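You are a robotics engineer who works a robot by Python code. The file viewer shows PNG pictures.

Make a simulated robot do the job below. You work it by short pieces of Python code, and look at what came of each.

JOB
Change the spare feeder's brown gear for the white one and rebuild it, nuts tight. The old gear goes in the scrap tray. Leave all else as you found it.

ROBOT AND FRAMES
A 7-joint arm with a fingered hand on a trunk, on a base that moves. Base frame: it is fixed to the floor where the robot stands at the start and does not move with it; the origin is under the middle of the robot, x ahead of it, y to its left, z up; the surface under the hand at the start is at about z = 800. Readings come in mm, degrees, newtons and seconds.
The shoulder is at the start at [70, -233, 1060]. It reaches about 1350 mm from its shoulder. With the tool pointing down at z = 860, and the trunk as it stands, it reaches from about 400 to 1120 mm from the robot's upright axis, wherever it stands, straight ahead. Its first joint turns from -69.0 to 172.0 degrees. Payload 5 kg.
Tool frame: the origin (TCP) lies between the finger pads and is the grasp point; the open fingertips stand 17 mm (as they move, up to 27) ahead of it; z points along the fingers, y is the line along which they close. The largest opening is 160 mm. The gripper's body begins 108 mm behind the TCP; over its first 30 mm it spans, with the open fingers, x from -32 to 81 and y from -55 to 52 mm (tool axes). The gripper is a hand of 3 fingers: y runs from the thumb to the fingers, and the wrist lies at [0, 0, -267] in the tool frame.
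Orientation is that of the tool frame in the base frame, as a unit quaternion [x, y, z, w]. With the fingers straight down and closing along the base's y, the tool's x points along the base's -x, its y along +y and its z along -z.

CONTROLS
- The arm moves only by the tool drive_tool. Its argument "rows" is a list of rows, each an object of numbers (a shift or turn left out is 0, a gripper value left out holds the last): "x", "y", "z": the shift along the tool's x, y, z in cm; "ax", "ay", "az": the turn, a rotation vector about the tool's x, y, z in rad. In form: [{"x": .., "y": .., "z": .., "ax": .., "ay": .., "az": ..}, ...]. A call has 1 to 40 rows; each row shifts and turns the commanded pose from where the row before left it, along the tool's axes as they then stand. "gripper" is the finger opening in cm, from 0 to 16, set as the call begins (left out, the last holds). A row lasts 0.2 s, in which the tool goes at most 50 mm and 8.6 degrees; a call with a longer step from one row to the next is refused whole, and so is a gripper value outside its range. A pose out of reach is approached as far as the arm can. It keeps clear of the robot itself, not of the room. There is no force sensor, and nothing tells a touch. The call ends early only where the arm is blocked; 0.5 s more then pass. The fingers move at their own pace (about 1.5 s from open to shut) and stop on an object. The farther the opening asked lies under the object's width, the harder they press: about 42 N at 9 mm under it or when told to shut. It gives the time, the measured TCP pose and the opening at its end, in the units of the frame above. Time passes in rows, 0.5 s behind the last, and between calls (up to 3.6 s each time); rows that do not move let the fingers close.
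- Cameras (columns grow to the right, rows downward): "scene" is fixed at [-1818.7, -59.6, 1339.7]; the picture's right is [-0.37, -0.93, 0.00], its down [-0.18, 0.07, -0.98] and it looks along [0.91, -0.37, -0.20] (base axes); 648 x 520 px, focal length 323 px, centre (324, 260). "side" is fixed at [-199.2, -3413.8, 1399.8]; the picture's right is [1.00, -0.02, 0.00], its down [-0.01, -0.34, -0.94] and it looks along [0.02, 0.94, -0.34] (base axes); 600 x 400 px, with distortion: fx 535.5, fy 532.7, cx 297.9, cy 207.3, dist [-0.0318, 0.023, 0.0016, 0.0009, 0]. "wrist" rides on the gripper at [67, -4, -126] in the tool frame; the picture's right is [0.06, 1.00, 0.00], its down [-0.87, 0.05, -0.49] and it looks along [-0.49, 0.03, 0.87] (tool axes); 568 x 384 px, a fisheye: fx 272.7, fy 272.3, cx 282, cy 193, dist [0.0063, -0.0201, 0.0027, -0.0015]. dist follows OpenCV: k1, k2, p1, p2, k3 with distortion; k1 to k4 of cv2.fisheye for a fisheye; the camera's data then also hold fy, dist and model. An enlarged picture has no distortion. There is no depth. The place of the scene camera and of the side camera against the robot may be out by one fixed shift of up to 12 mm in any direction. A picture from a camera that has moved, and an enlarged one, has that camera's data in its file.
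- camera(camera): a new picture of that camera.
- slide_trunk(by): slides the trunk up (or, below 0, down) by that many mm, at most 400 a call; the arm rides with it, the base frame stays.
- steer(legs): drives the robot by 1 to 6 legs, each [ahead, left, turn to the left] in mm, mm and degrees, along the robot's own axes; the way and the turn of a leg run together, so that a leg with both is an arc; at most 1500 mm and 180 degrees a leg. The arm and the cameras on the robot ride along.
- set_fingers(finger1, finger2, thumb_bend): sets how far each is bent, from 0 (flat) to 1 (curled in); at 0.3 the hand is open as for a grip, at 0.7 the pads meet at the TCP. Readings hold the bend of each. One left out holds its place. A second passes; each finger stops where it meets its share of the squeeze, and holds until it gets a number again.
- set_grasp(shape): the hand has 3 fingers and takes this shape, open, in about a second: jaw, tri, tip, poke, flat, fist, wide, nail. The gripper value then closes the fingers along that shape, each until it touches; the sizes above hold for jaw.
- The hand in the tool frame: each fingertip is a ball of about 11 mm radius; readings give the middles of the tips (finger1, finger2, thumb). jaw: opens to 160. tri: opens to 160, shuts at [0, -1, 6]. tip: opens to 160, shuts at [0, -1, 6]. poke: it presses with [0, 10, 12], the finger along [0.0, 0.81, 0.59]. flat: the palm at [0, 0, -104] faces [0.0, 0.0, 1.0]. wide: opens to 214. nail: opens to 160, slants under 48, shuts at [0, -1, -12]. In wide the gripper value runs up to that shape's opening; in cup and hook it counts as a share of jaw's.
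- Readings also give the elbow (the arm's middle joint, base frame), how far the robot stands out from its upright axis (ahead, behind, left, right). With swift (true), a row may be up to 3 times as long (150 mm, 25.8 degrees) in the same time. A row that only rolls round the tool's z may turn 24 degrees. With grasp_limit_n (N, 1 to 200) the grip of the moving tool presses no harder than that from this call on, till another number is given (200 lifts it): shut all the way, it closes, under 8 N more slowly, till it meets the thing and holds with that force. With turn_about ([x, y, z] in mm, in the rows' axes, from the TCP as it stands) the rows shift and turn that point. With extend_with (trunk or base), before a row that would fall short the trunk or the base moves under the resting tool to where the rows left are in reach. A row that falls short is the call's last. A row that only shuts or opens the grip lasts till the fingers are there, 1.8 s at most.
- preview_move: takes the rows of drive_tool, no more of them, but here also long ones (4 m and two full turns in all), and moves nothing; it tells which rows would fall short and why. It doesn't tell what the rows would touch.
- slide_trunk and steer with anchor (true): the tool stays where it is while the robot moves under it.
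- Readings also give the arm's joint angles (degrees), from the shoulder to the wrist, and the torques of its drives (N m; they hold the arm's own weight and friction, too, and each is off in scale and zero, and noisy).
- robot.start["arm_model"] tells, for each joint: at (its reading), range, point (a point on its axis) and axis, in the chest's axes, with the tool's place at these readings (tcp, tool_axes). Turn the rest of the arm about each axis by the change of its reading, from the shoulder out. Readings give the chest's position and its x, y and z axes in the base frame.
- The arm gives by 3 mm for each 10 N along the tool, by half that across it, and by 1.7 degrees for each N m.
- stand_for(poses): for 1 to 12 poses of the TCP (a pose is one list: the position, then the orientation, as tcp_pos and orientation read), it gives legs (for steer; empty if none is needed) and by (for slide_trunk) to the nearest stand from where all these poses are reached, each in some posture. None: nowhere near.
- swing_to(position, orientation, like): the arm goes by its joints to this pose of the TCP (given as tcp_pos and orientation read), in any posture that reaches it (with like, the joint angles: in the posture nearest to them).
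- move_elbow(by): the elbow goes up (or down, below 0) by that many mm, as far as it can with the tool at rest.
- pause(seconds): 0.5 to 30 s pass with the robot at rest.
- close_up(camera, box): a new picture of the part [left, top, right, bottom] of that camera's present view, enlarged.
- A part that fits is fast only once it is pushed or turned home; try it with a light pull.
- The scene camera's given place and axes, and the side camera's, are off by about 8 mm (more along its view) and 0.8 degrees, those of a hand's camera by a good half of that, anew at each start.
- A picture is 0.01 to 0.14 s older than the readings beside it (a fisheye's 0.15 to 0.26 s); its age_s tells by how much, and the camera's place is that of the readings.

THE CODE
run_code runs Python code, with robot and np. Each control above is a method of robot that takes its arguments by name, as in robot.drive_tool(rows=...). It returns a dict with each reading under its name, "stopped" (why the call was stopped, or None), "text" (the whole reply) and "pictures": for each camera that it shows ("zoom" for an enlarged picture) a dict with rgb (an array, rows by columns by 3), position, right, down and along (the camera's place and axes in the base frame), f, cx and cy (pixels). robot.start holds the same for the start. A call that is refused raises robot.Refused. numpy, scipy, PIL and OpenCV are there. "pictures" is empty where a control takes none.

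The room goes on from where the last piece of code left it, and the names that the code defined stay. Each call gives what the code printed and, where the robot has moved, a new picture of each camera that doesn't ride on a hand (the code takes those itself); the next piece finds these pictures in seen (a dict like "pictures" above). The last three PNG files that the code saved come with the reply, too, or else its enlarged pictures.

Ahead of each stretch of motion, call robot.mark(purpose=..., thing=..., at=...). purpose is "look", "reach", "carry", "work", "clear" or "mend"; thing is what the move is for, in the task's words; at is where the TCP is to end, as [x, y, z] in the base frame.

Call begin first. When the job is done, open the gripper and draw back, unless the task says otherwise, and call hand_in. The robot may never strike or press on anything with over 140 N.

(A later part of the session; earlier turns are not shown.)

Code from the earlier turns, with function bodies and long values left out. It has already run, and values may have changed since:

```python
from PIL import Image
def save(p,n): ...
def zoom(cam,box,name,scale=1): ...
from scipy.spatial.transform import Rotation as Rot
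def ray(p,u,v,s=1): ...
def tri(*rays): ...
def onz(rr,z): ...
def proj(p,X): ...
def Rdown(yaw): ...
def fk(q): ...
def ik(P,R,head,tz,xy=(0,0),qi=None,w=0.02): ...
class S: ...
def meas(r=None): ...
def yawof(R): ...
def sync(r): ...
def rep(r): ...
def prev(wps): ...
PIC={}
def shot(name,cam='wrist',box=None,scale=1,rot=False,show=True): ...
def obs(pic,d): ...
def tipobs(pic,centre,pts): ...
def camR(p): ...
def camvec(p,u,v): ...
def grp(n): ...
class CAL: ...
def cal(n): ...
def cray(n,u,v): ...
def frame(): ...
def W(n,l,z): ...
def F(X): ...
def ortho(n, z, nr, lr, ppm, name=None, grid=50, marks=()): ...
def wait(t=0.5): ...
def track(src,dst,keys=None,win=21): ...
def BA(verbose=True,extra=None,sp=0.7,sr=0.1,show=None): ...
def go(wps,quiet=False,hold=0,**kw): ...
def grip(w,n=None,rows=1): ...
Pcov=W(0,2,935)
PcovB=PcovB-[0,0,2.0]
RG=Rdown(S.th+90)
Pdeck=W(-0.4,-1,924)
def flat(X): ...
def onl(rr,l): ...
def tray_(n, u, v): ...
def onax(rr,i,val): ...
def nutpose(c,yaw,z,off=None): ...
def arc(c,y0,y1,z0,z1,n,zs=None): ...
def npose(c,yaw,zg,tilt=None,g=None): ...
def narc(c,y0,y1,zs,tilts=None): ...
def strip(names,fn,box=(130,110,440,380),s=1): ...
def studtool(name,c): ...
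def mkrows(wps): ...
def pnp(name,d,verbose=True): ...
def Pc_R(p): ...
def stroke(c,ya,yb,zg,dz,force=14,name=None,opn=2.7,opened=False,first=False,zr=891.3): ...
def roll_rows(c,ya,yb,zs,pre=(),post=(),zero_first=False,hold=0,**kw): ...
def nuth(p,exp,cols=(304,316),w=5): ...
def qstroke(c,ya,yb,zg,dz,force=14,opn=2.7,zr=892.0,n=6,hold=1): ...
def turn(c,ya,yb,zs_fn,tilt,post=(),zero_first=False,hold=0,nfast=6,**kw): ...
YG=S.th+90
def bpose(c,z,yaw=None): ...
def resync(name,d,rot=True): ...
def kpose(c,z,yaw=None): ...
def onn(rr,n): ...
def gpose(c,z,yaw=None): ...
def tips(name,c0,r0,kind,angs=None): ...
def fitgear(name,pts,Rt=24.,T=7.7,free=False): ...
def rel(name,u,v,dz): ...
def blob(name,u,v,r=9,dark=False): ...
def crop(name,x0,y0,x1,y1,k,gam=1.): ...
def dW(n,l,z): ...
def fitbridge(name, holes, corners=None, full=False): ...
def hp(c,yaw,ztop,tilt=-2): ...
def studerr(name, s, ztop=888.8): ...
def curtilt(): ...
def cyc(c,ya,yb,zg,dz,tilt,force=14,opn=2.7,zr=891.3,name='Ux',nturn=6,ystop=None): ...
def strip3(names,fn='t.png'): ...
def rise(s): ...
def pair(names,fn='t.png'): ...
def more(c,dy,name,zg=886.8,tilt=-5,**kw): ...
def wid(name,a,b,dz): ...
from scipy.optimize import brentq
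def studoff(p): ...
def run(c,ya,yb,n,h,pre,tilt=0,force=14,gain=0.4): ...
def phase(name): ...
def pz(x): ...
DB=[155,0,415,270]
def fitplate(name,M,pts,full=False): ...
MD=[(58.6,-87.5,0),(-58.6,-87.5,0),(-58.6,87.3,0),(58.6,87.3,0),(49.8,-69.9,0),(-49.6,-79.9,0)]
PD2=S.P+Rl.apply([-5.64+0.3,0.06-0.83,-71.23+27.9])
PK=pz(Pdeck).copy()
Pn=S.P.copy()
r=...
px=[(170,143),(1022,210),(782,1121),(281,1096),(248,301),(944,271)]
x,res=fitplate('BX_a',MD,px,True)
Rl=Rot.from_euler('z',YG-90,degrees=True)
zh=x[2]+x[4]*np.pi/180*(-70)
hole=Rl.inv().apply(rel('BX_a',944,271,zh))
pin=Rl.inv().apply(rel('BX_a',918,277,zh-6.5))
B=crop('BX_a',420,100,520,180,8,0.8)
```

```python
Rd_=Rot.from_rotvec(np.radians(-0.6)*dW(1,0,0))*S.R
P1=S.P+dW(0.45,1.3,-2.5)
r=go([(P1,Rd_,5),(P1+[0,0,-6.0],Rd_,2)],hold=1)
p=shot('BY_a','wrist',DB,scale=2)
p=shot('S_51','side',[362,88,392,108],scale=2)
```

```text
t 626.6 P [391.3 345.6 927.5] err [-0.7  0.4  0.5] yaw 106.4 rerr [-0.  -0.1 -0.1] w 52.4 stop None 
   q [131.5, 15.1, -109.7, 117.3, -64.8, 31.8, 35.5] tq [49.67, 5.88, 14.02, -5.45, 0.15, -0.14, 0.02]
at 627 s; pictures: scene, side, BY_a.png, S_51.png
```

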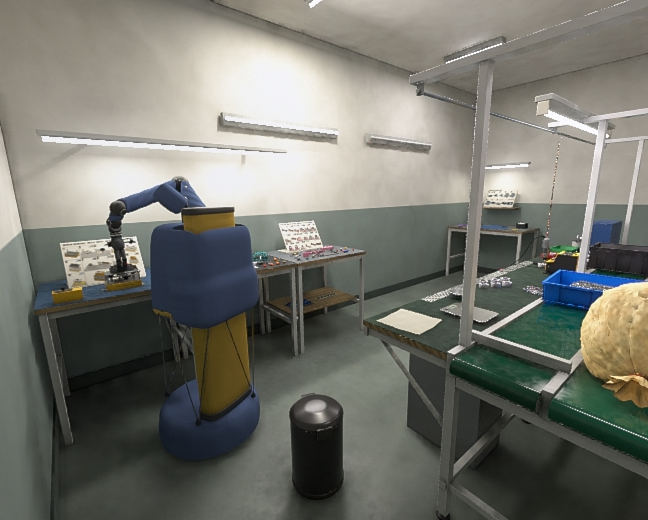

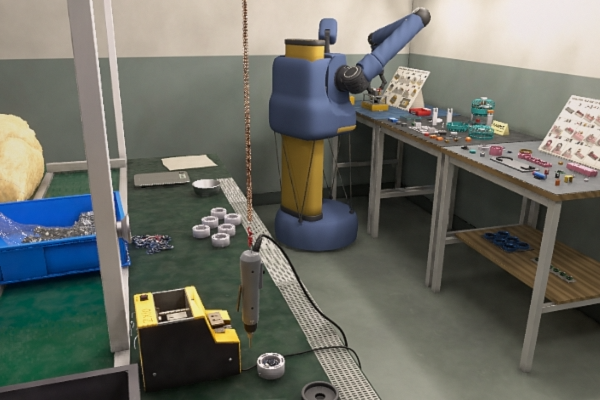

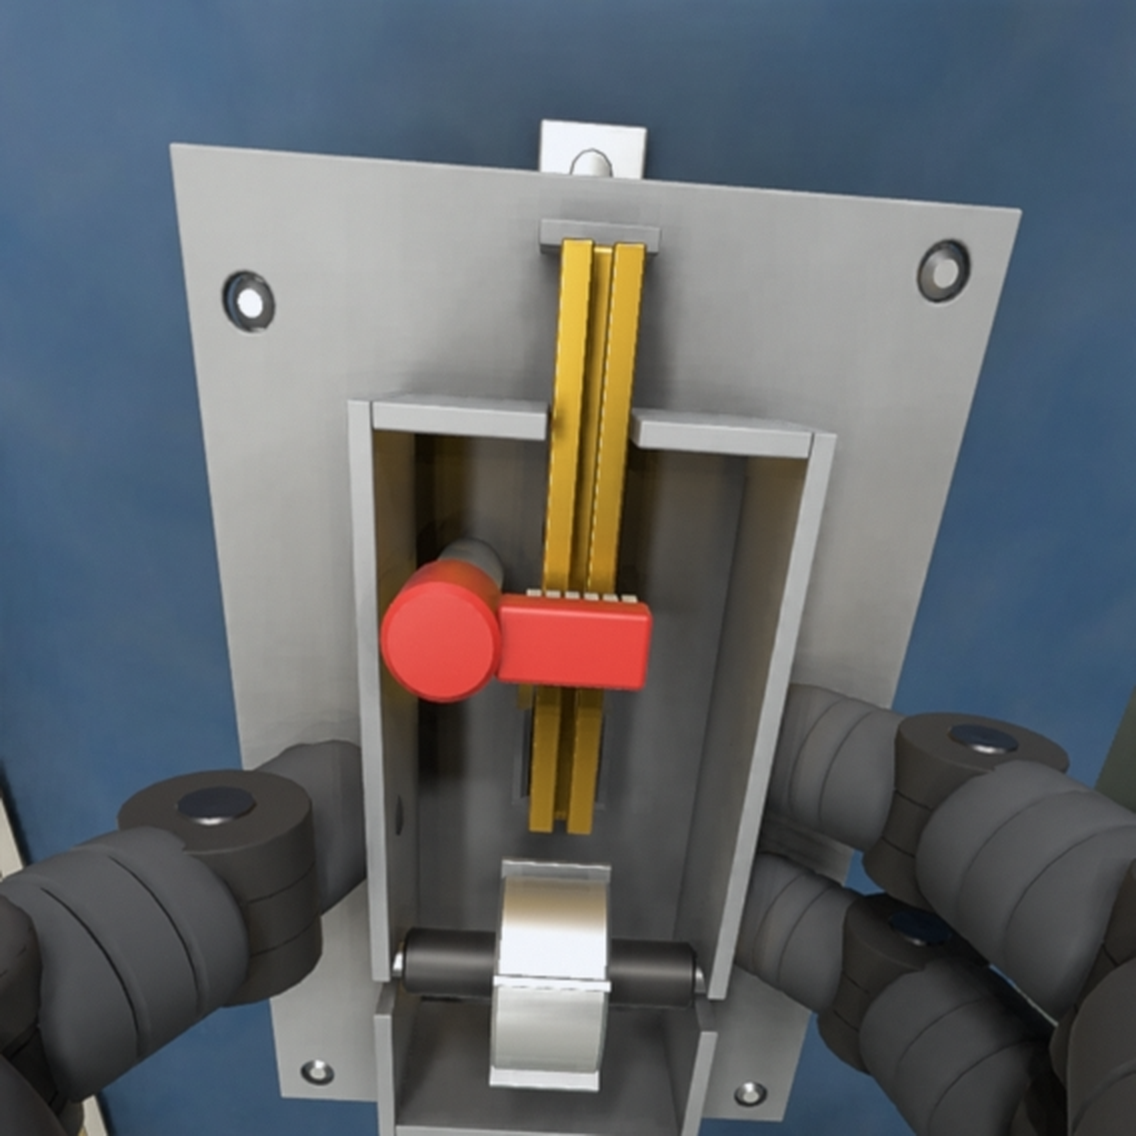

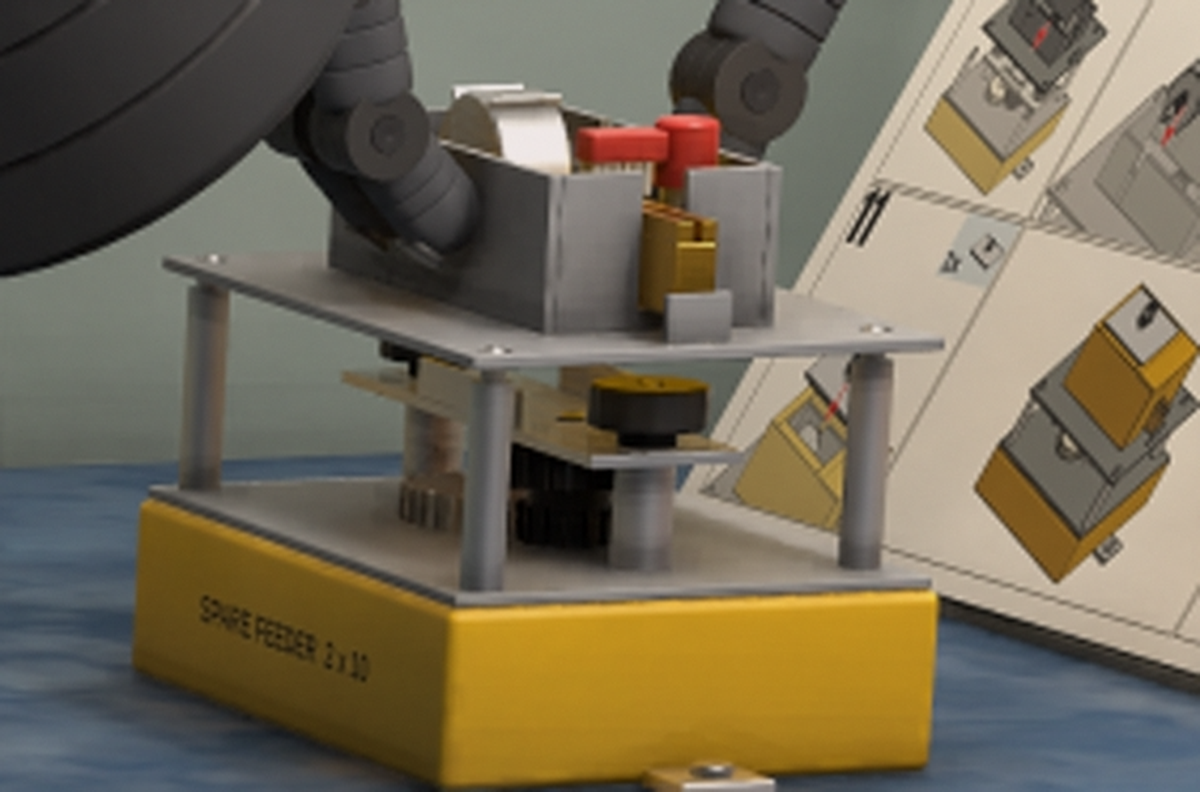

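```python
r=go([(S.P+[0,0,-4.7],Rd_,2.4)],hold=1)
p=shot('BZ_a','wrist',DB,show=False)
robot.mark(purpose='clear',thing='deck',at=[float(v) for v in S.P+[0,0,45]])
r=grip(8.0,20,rows=1)
p=shot('BZ_b','wrist',DB,scale=2)
PC=pz(PcovB).copy()
Pn=S.P.copy()
r=go([(Pn+[0,0,18],Rd_,18),(Pn+[0,0,48],RG,30)],quiet=True)
robot.mark(purpose='reach',thing='cover',at=[float(v) for v in PC])
r=go([(W(-15,45,978),RG,48),(W(-75,200,960),RG,45),(W(-98,262,920),RG,40),(PC+[0,0,55],RG,28),(PC+[0,0,40],RG,15)],hold=3,gripper=9.0)
CB=[165,0,405,260]
p=shot('CA_a','wrist',[155,20,415,290],scale=2)
p=shot('C_33','scene',[102,262,146,296],scale=2)
```

```text
t 627.4 P [392.  345.5 924.4] err [0.  0.3 2.1] yaw 106.4 rerr [-0.  -0.1 -0.1] w 52.4 stop None 
   q [131.1, 15.1, -109.7, 117.4, -64.7, 31.4, 35.7] tq [48.06, 5.44, 12.75, -3.91, 0.29, 0.22, 0.15]
t 628.5 P [392.5 345.7 924.2] err [0.5 0.5 1.9] yaw 106.4 rerr [-0.  -0.1 -0.1] w 78.5 stop None 
   q [131.1, 15.0, -109.8, 117.4, -64.8, 31.4, 35.6] tq [47.82, 5.37, 12.52, -2.45, 0.35, -0.03, 0.0]
   tips [[15.1, 50.3, 6.4], [-14.9, 49.7, 6.0], [-0.3, -51.5, 5.0]] [0.5, 0.5, 0.5]
t 632.7 P [218.6 576.7 880.1] err [0.4 0.2 1.2] yaw 106.3 rerr [ 0.2 -0.4 -0.2] w 89.0 stop None 
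   q [125.9, -13.6, -108.2, 89.5, -62.8, 34.4, 39.3] tq [49.21, 13.57, 11.33, -5.53, 0.35, 0.05, 0.04]
at 633 s; pictures: scene, side, BZ_b.png, CA_a.png, C_33.png
```

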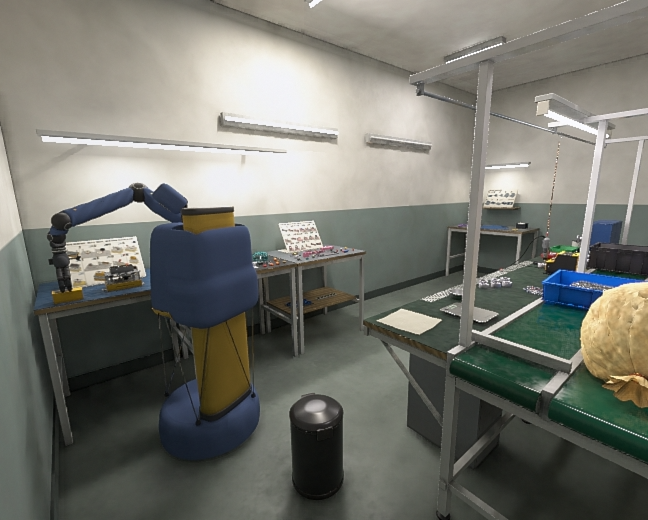

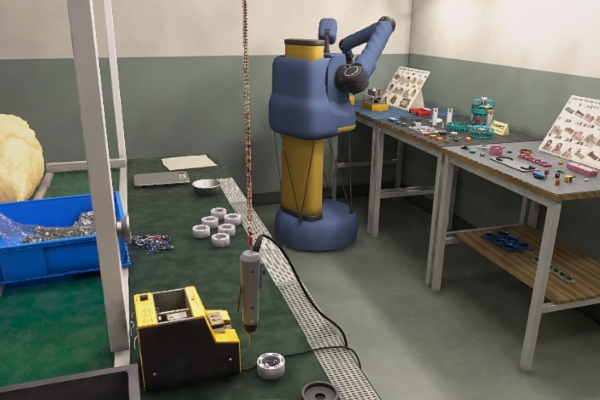

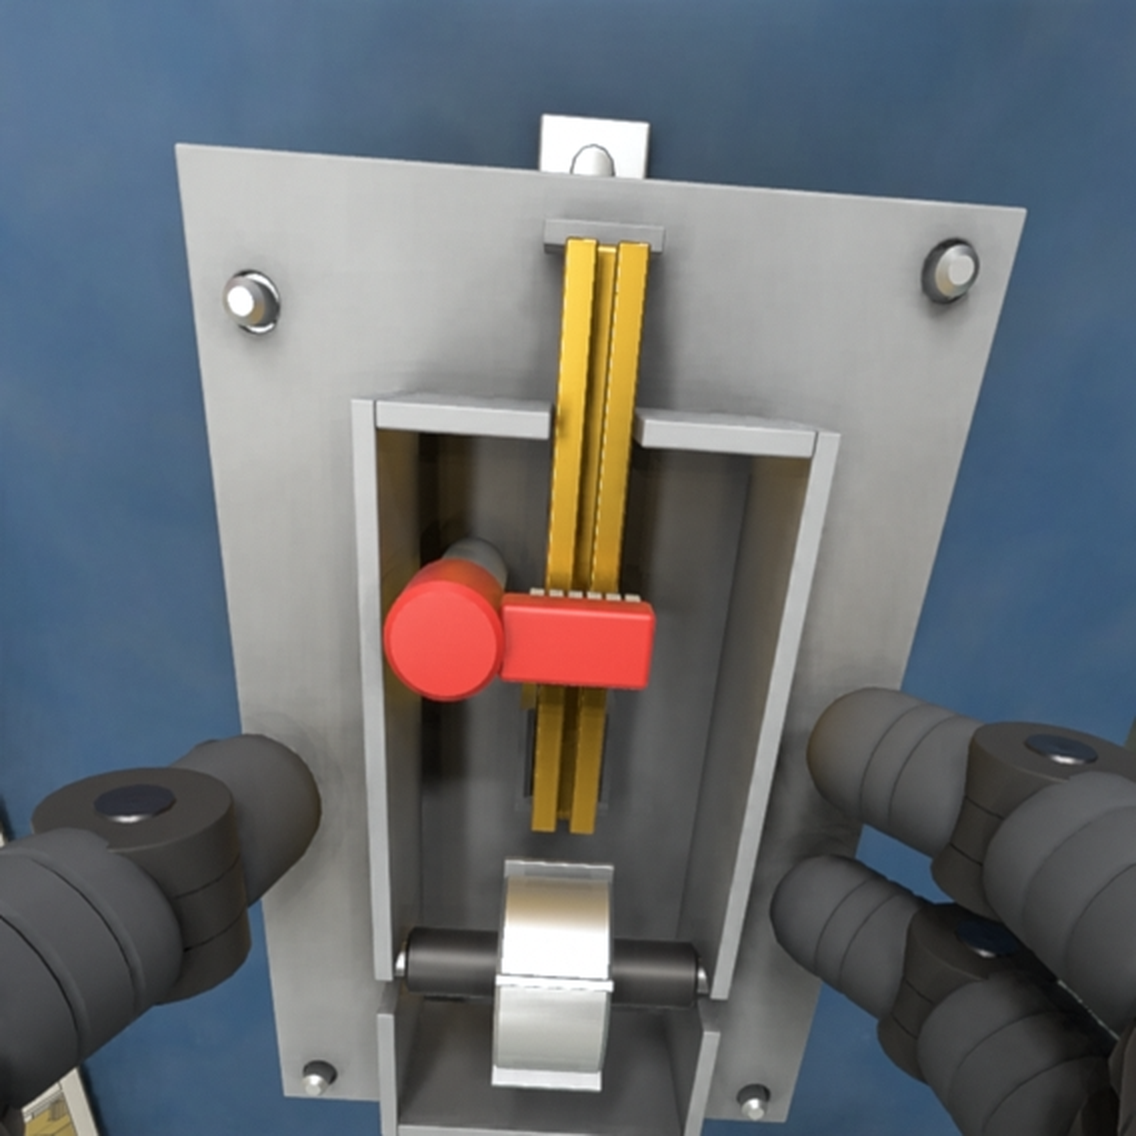

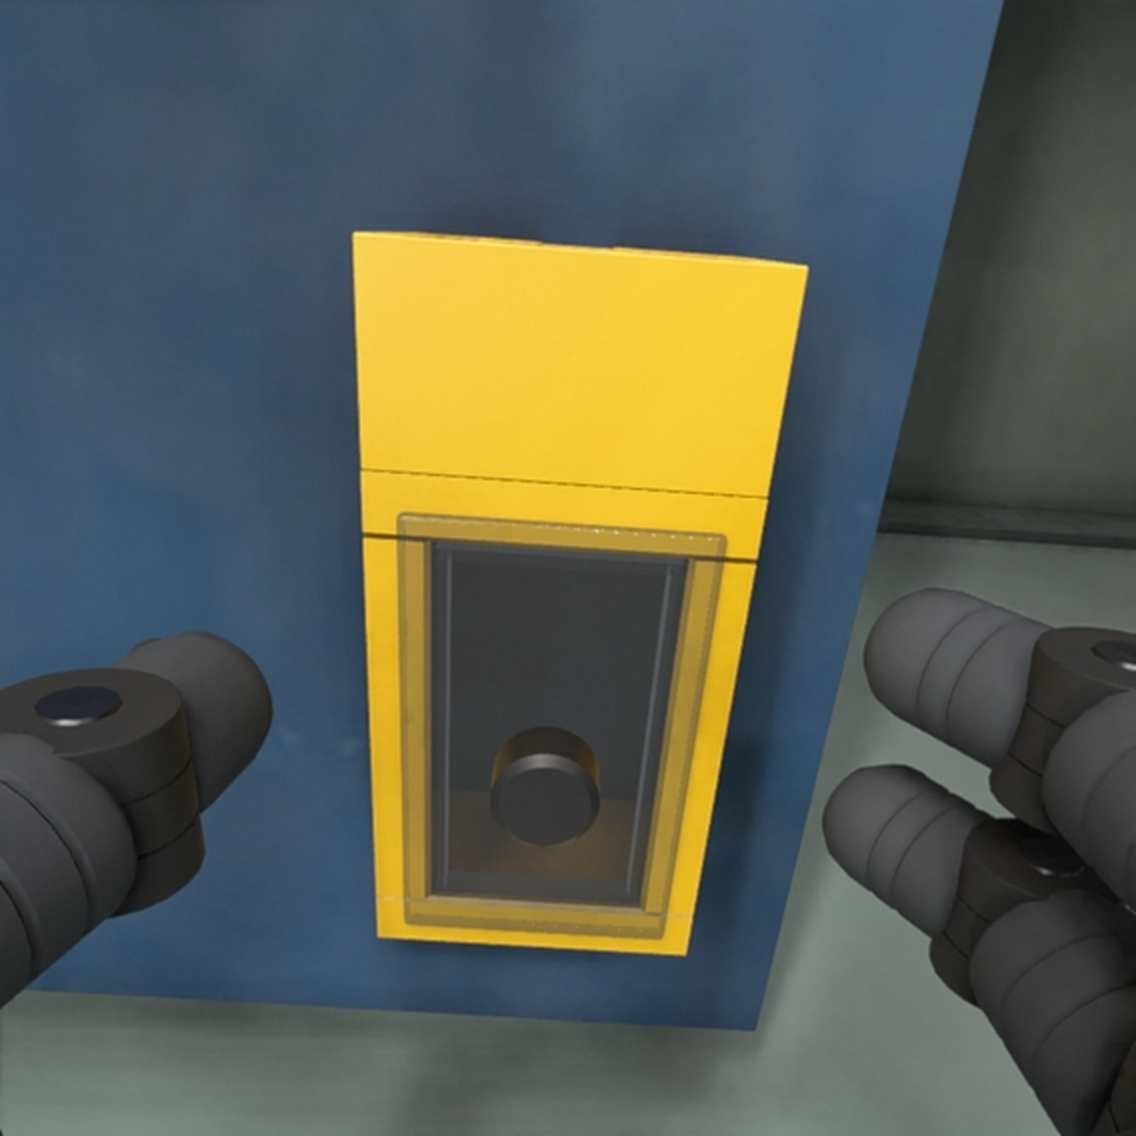

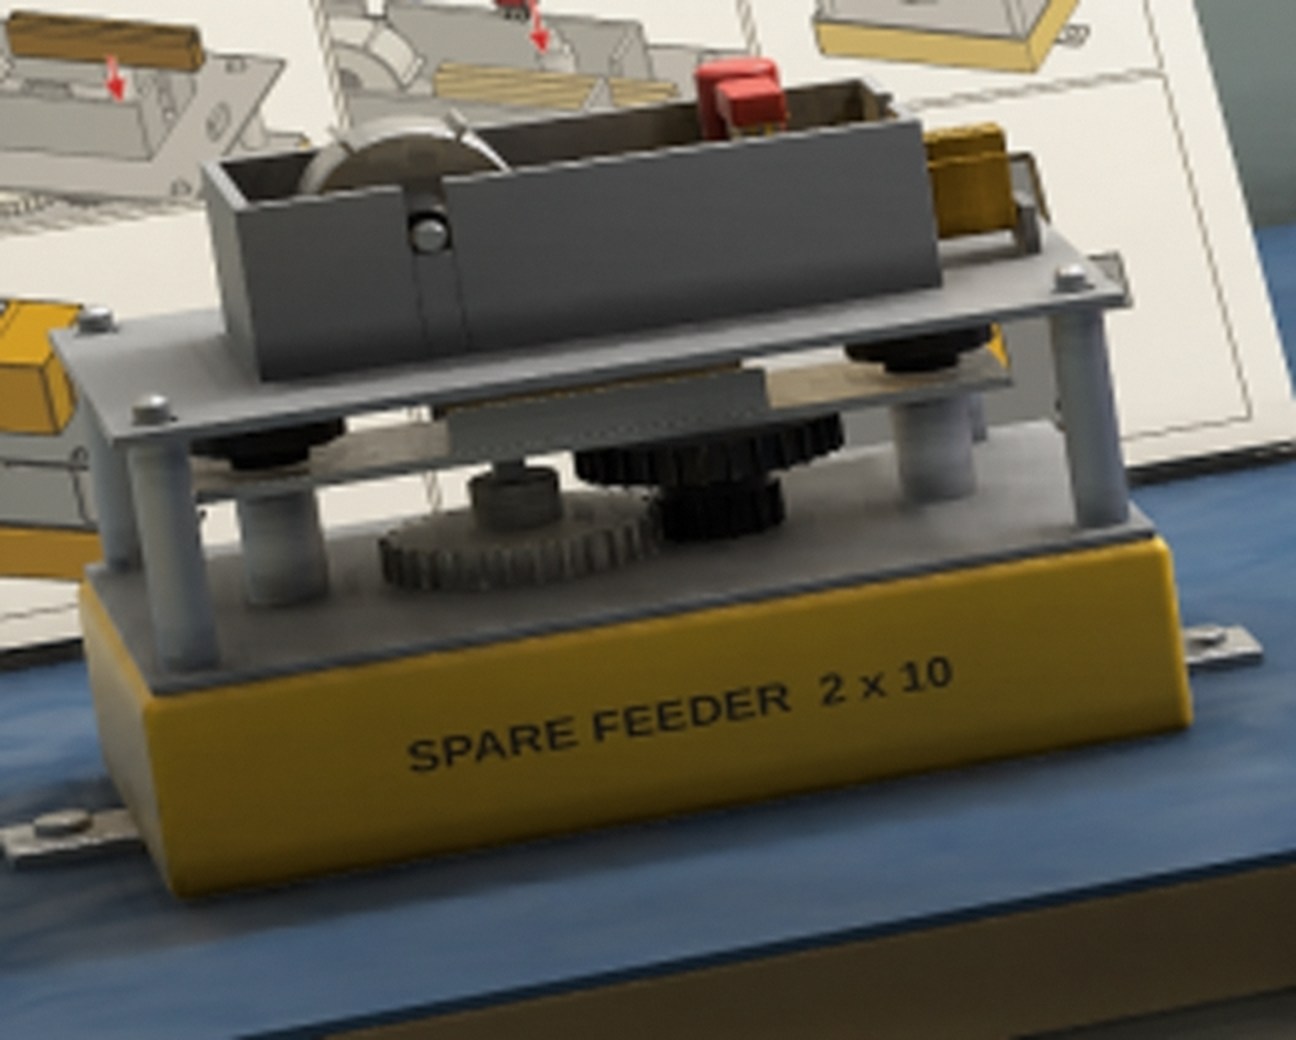

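```python
MC=[(31.4,-62.25,0),(-31.4,-62.25,0),(-31.4,62.25,0),(31.4,62.25,0)]
pc=[(353,232),(808,265),(686,956),(378,937)]
print(fitplate('CA_a',MC,pc),fitplate('CA_a',MC,pc,True))
print(PIC['G_f']['cmd'][0],[ (Rl.inv().apply(rel('G_f',*q,17.7))).round(1) for q in ((282,357),(917,405))])
im=Image.fromarray(np.asarray(PIC['G_f']['rgb']).astype('uint8'));im=im.resize((im.width*2,im.height*2),Image.LANCZOS);im.save('t2.png')
print([k for k in PIC][:50])
```

```text
(array([  1.62,  -2.54, -22.5 ,   0.05]), array([1.4, 1.8, 2. , 0.7])) (array([  1.67,  -2.57, -22.86,   0.08,   0.52,   0.67]), array([0.3, 0.3, 0.1, 0.1]))
[390.75 345.98 935.  ] [array([ 31.9, -64.4,  17.7]), array([-30.8, -64.4,  17.7])]
['A', 'A_chart', 'A_sc', 'A_c1', 'A_c2', 'A_f', 'B', 'B_f', 'B_c', 'B_t1', 'B_t2', 'S_0', 'C_0', 'D', 'D_f', 'D_g', 'E_f', 'G_f', 'C_1', 'C_2', 'S_2', 'C_3', 'H_f', 'I_f', 'J', 'J_c', 'K_f', 'L_f', 'M_f', 'C_4', 'N_f', 'S_3', 'S_4', 'O_f', 'P', 'C_5', 'P_f', 'S_5', 'Q', 'Q_f', 'Q_g', 'R0', 'S_6', 'R1', 'S_7', 'C_6', 'R2', 'S_8', 'R3', 'R4']
at 633 s; pictures: t2.png
```

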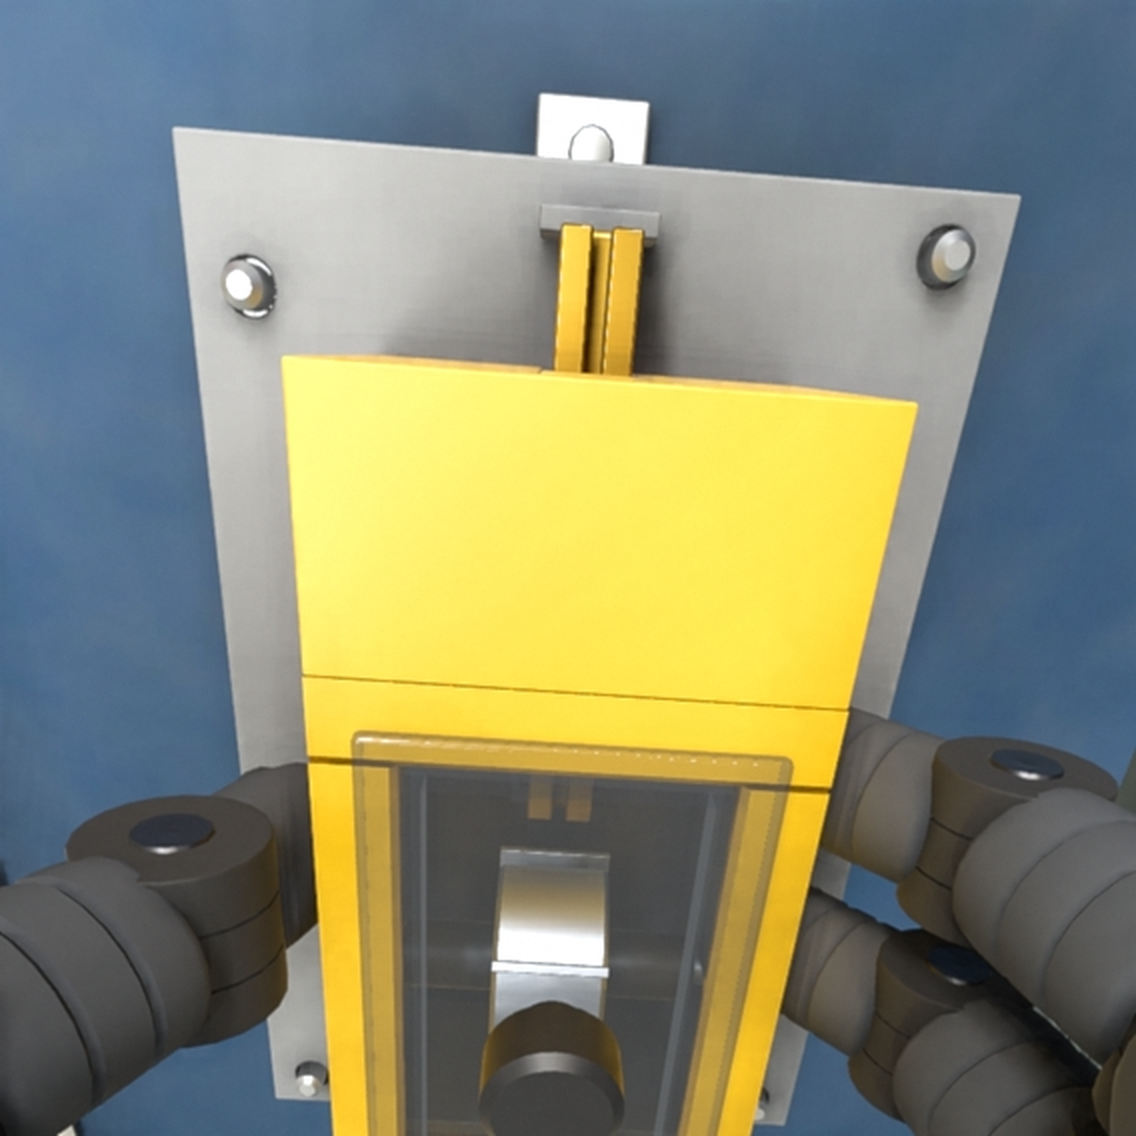

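```python
PC2=S.P+dW(1.2,-0.4,-40.4);print(F(PC2))
r=go([(PC2+[0,0,24],RG,17),(PC2+[0,0,7],RG,17),(PC2,RG,7)],quiet=True)
r=grip(0,20,rows=1)
p=shot('CB_a','wrist',CB,scale=2)
PV=pz(Pcov).copy()
robot.mark(purpose='carry',thing='cover',at=[float(v) for v in PV])
r=go([(PC2+[0,0,8],RG,8),(PC2+[0,0,40],RG,16)],hold=1);print(r['fingertips'])
p=shot('CB_b','wrist',CB,scale=2)
```

```text
[-99.89 270.97 838.51]
t 635.5 P [220.6 576.3 838.3] err [ 1.1 -0.2 -0.2] yaw 106.3 rerr [ 0.2 -0.4 -0.2] w 57.3 stop None 
   q [122.9, -14.0, -109.4, 90.4, -61.8, 31.1, 40.1] tq [49.45, 14.77, 12.4, -3.48, 0.56, 0.36, 0.16]
   tips [[14.4, 40.9, 5.8], [-15.2, 38.4, 5.8], [-0.3, -40.1, 5.0]] [0.56, 0.56, 0.56]
t 636.7 P [221.  576.5 879.4] err [1.5 0.  0.9] yaw 106.3 rerr [ 0.2 -0.4 -0.2] w 57.3 stop None 
   q [125.9, -13.4, -108.2, 89.8, -62.8, 34.3, 39.3] tq [52.6, 15.7, 13.24, -5.44, 0.38, 0.14, 0.21]
[[15.3, 39.0, 7.3], [-15.2, 38.4, 5.8], [-0.3, -40.1, 5.0]]
at 637 s; pictures: scene, side, CB_a.png, CB_b.png
```

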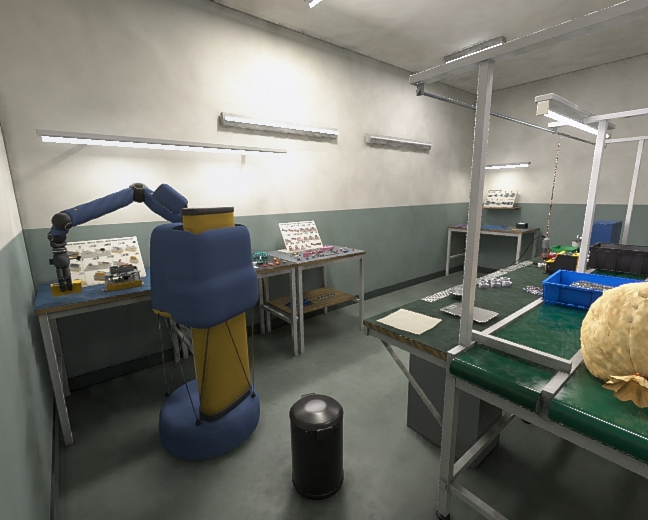

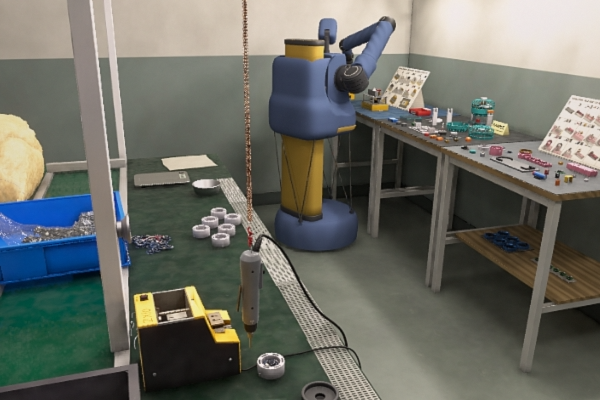

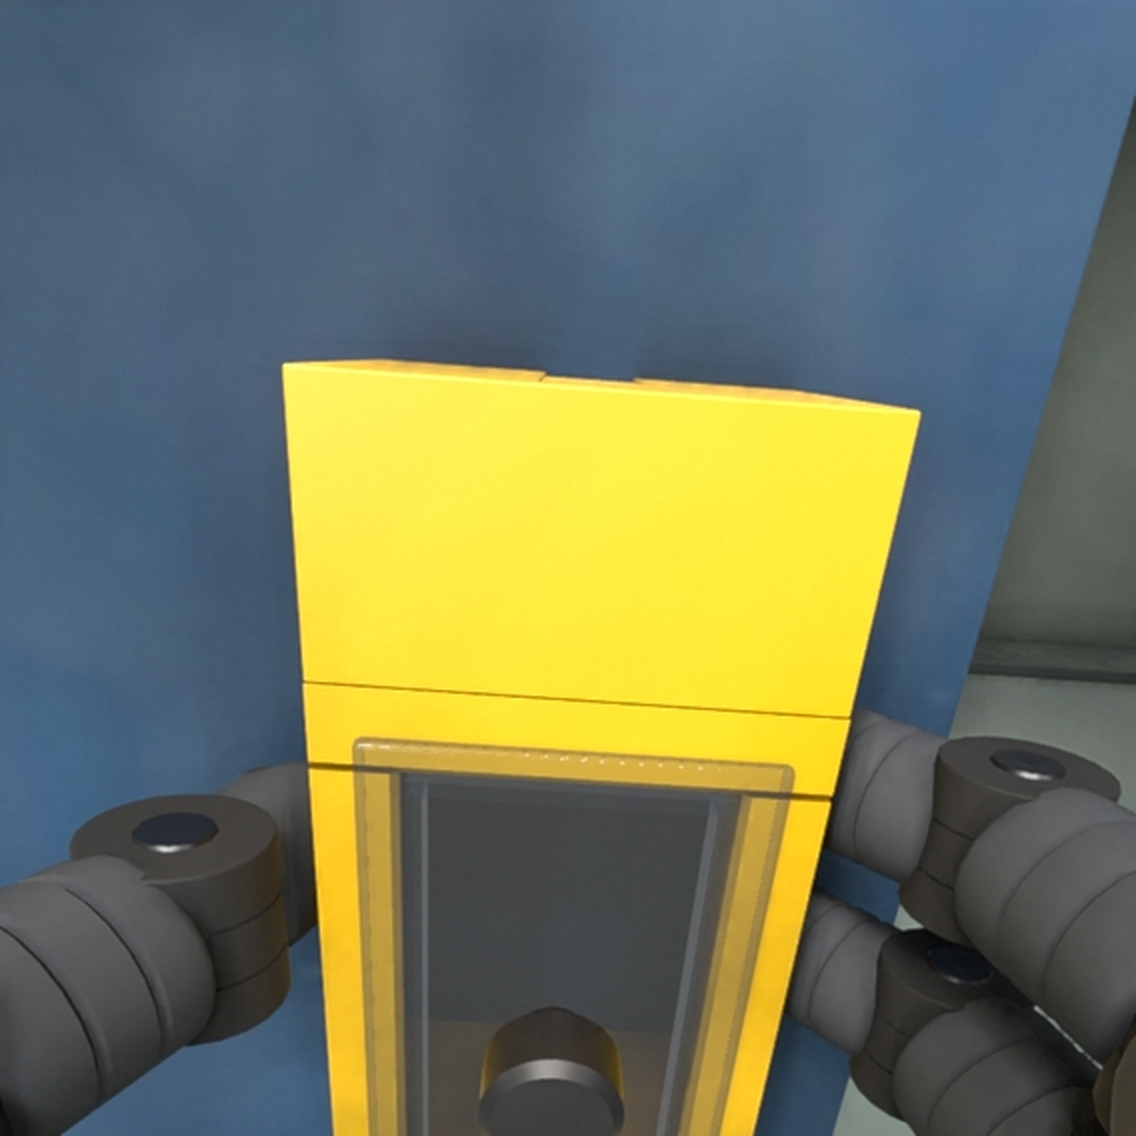

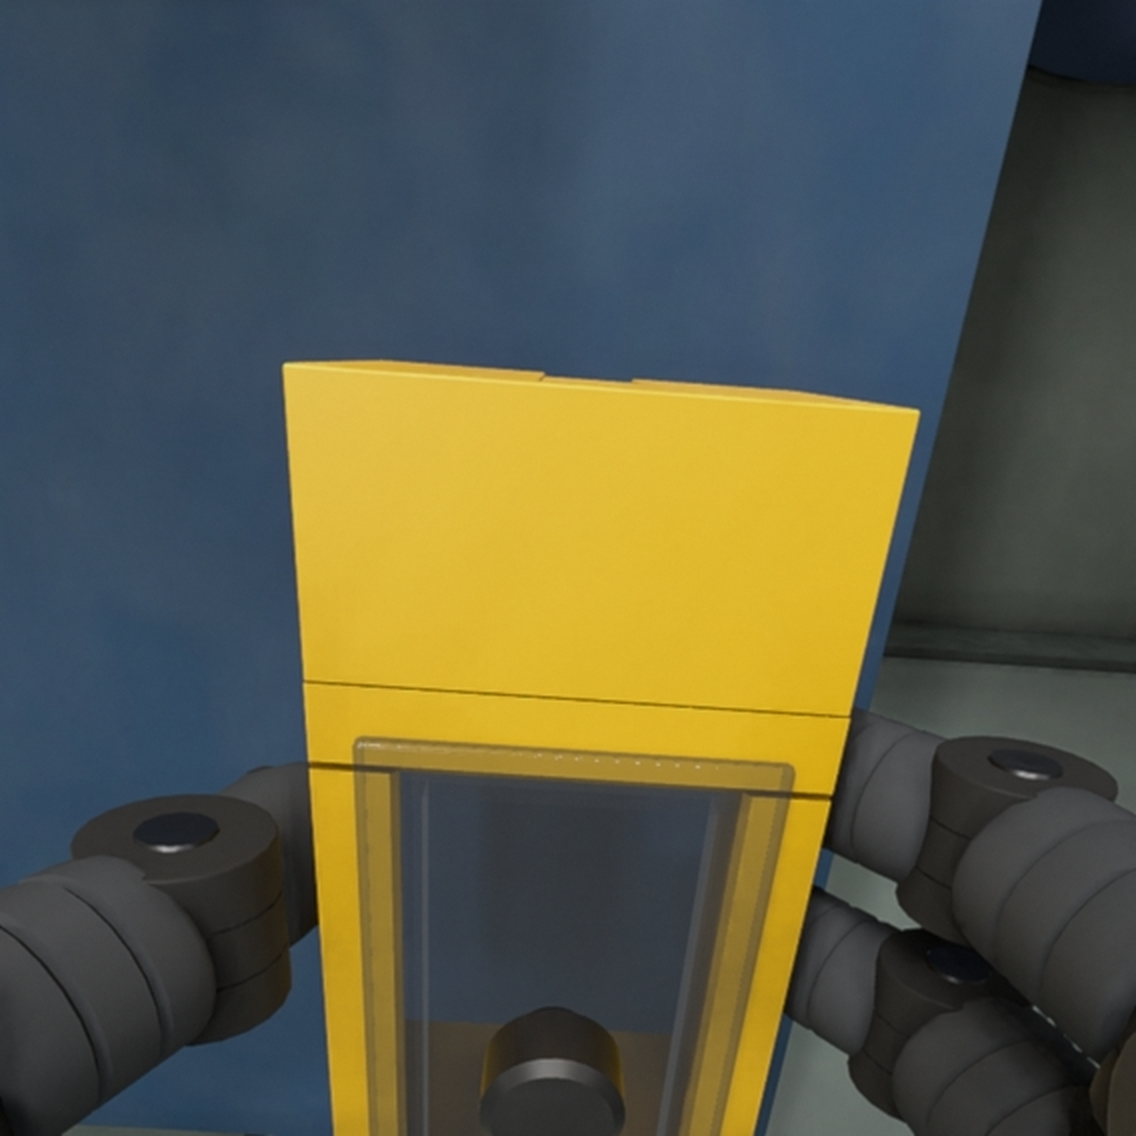

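```python
PV2=W(0,1.2,0)
at=lambda z:np.array([PV2[0],PV2[1],z])
r=go([(W(-97,262,940),RG,26),(W(-80,210,992),RG,32),(W(-14,40,1002),RG,38),(at(996),RG,22),(at(984),RG,12),(at(975.5),RG,4.3)],hold=3);print(r['fingertips'])
p=shot('CC_a','wrist',CB,scale=2)
p=shot('S_52','side',[362,84,392,104],scale=2)
p=shot('C_34','scene',[102,254,146,288],scale=2)
```

```text
t 641.3 P [390.1 344.4 975.6] err [-1.6 -1.6  0.1] yaw 106.3 rerr [ 0.2 -0.4 -0.2] w 57.0 stop None 
   q [134.6, 15.8, -108.1, 115.8, -66.3, 35.8, 34.0] tq [46.72, 5.46, 12.05, -4.96, 0.29, 0.11, -0.05]
[[15.3, 39.0, 7.3], [-15.2, 38.4, 5.8], [-0.3, -40.1, 5.0]]
at 641 s; pictures: scene, side, CC_a.png, S_52.png, C_34.png
```

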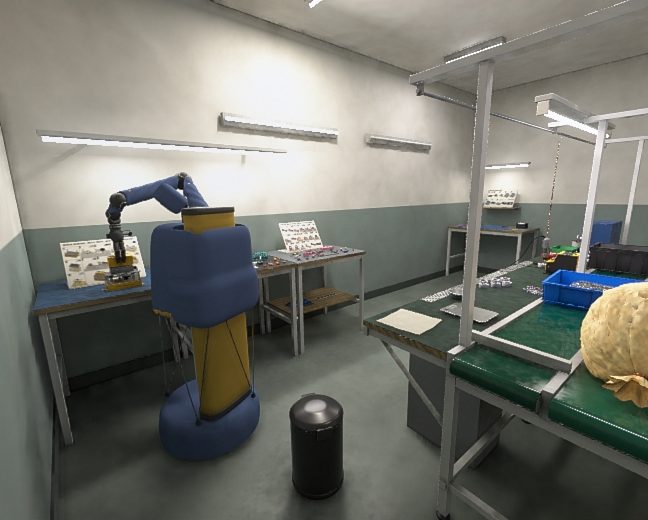

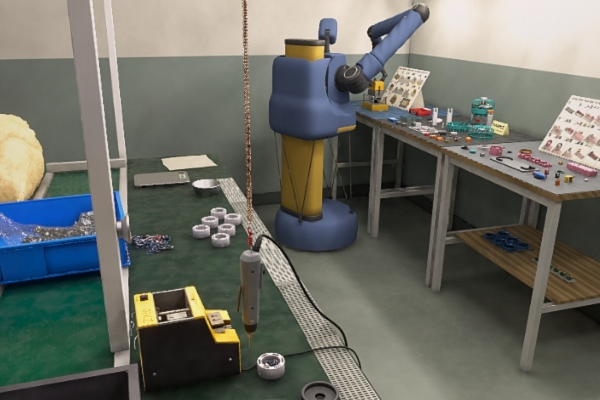

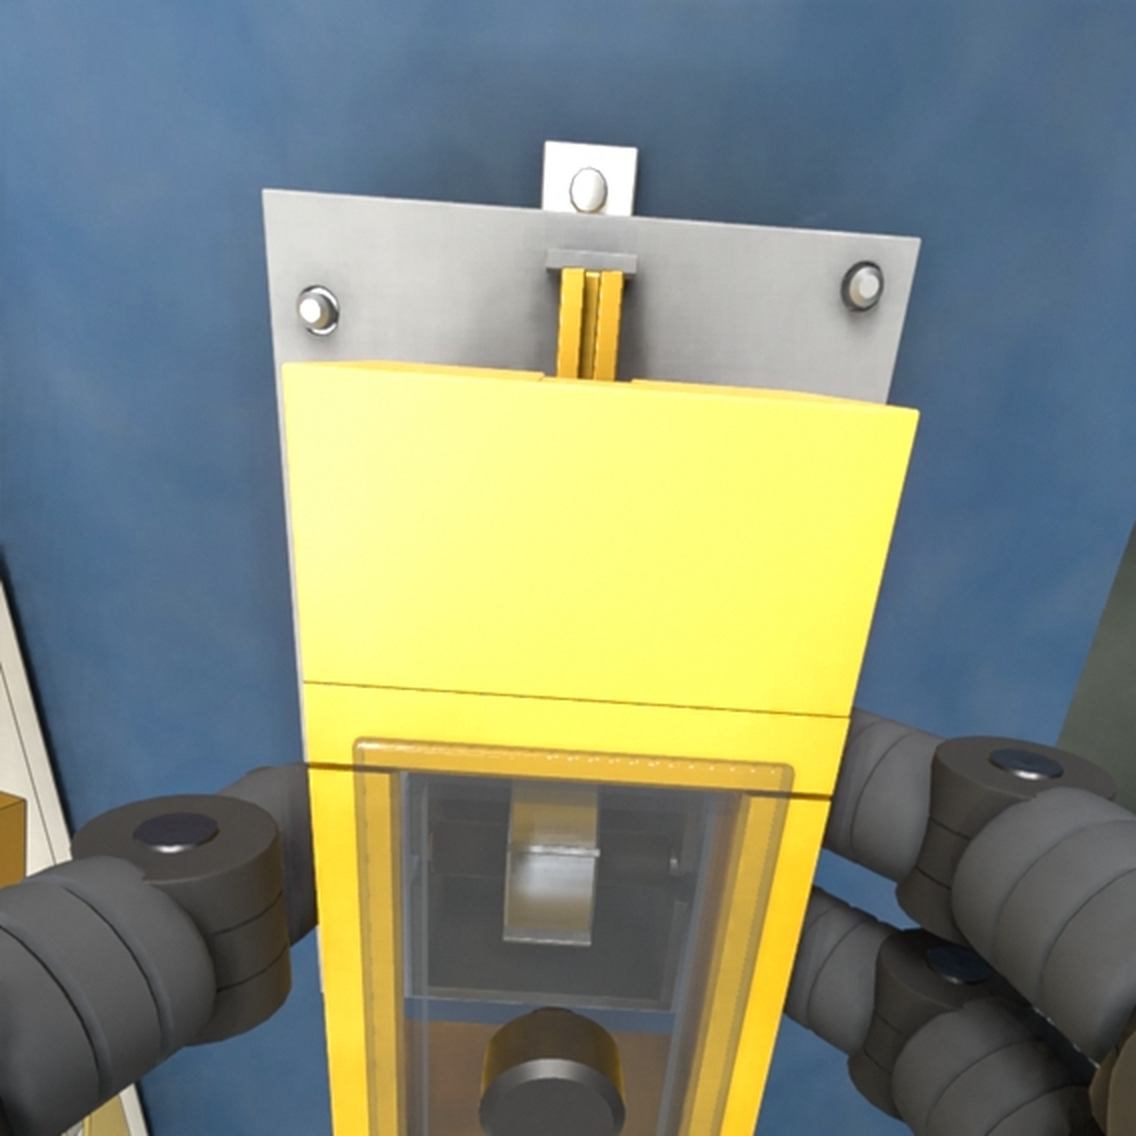

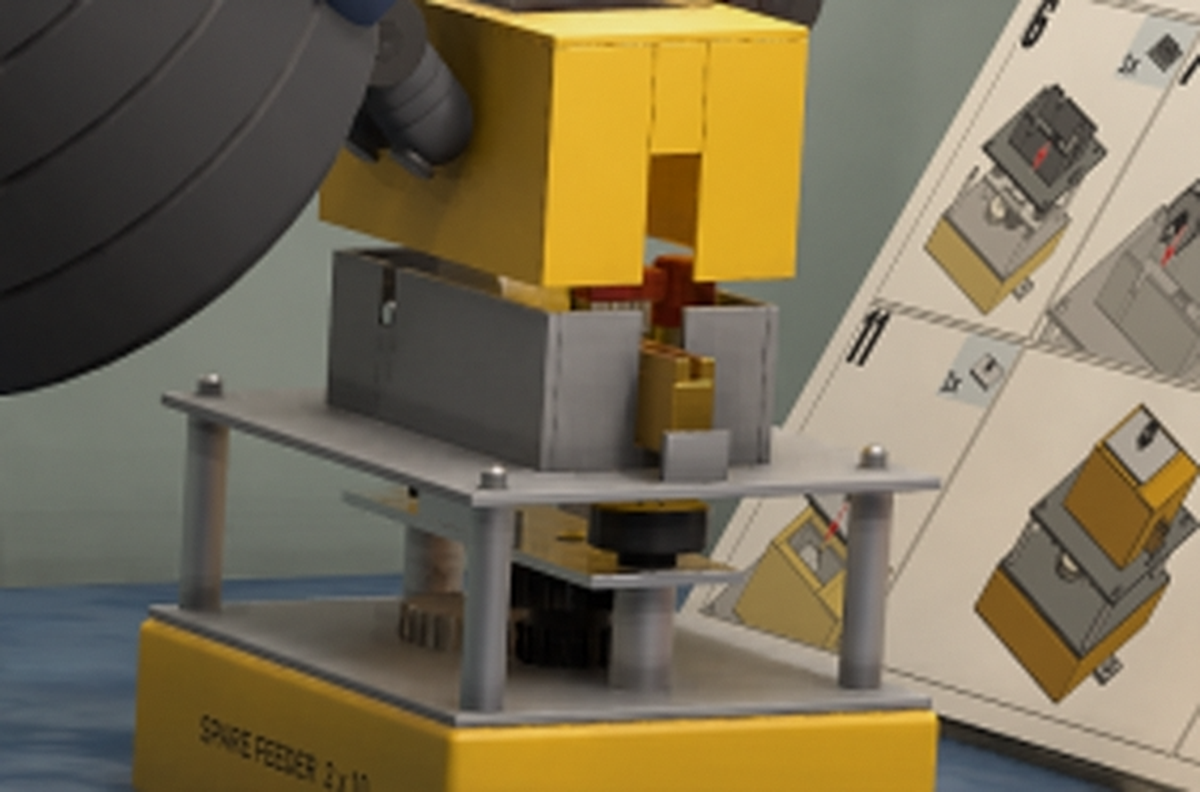

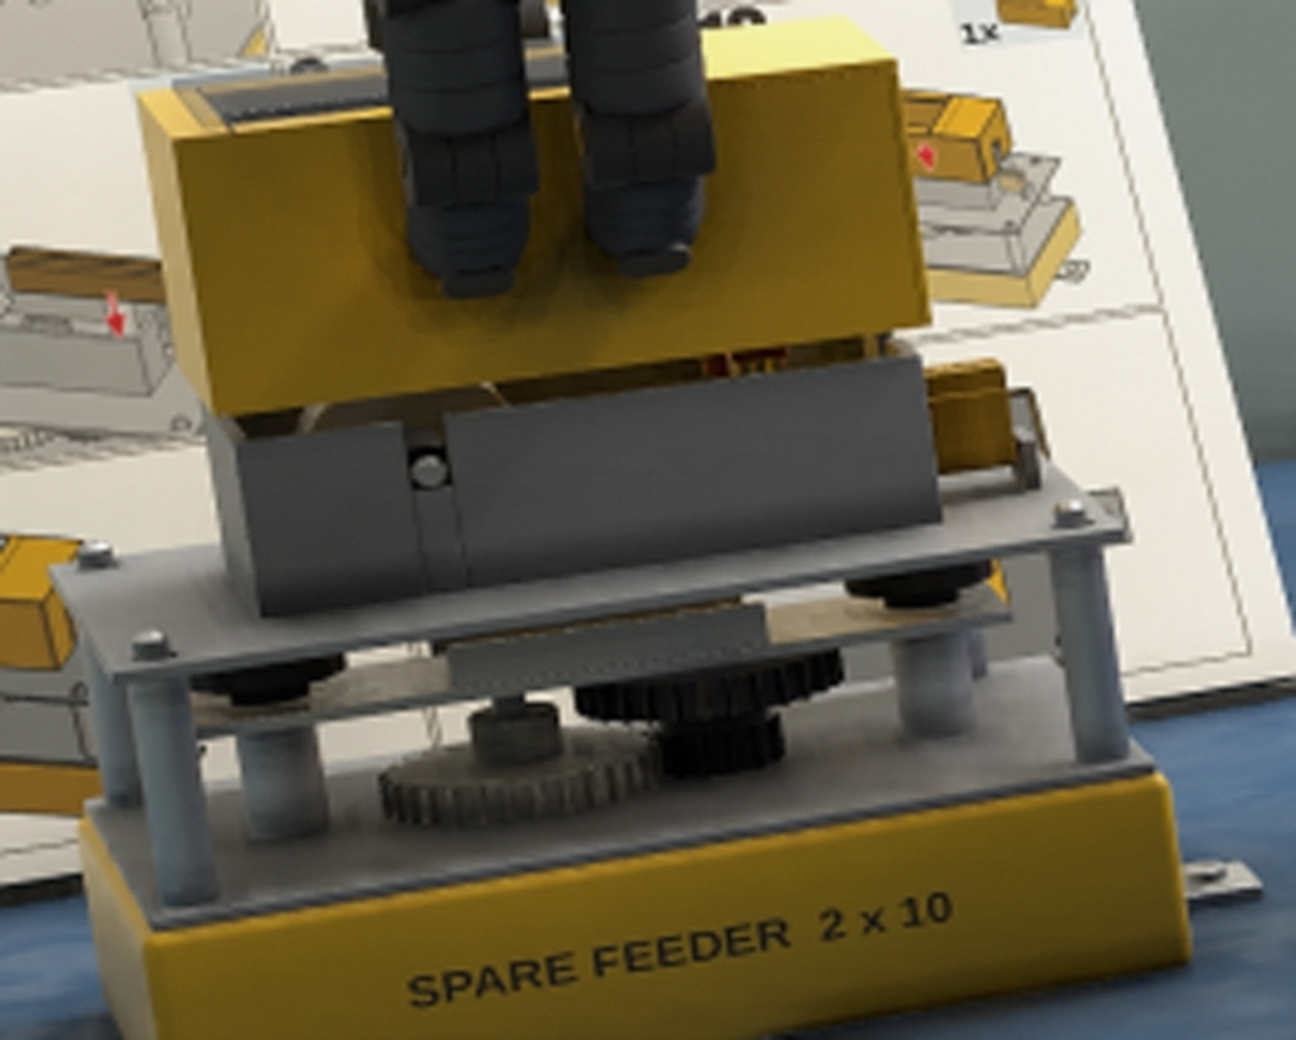

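```python
def edge(name,a,b,Wd):
    dz=brentq(lambda z:wid(name,a,b,z)-Wd,-150,60);A=Rl.inv().apply(rel(name,*a,dz));B=Rl.inv().apply(rel(name,*b,dz))
    return (A+B)/2,np.degrees(np.arctan2((A-B)[1],(A-B)[0]))
for n_,d_,c_ in (('G_f',((173,127),(1021,195)),((282,357),(917,405))),('CC_a',((262,189),(921,238)),((283,364),(919,411)))):
    md,ad=edge(n_,*d_,117.2);mc,ac=edge(n_,*c_,62.8);print(n_,md.round(1),mc.round(1),(mc-md).round(2),round(ac-ad,2))
md,ad=edge('BZ_b',(175,143),(1026,209),117.2);mh,ah=edge('BZ_b',(352,399),(840,433),57.2);print('hopper end',(mh-md).round(2),ah-ad)
```

```text
G_f [  0.6 -89.7 -39. ] [  0.5 -64.4  17.5] [-0.11 25.29 56.55] -0.08
CC_a [  0.2 -88.2 -80.6] [  0.3 -63.9  18. ] [ 0.15 24.37 98.62] -0.21
hopper end [-0.02 27.83 36.08] 0.04810416677780999
at 641 s; pictures: none, as the robot has not moved
```

```python
p=shot('C_35','scene',[106,260,118,274],show=False);p=shot('C_36','scene',[128,258,140,272],show=False)
print(PIC['C_35']['rgb'].shape,PIC['C_35']['f'],PIC['C_34']['f'])
A=crop('C_34',70,170,160,320,7,0.6);B=crop('C_34',420,120,510,270,7,0.6)
im=Image.new('RGB',(1260,1050));im.paste(A,(0,0));im.paste(B,(630,0));im.save('t1.png')
```

```text
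(520, 648, 3) 5161.7 4751.1
at 641 s; pictures: t1.png
```

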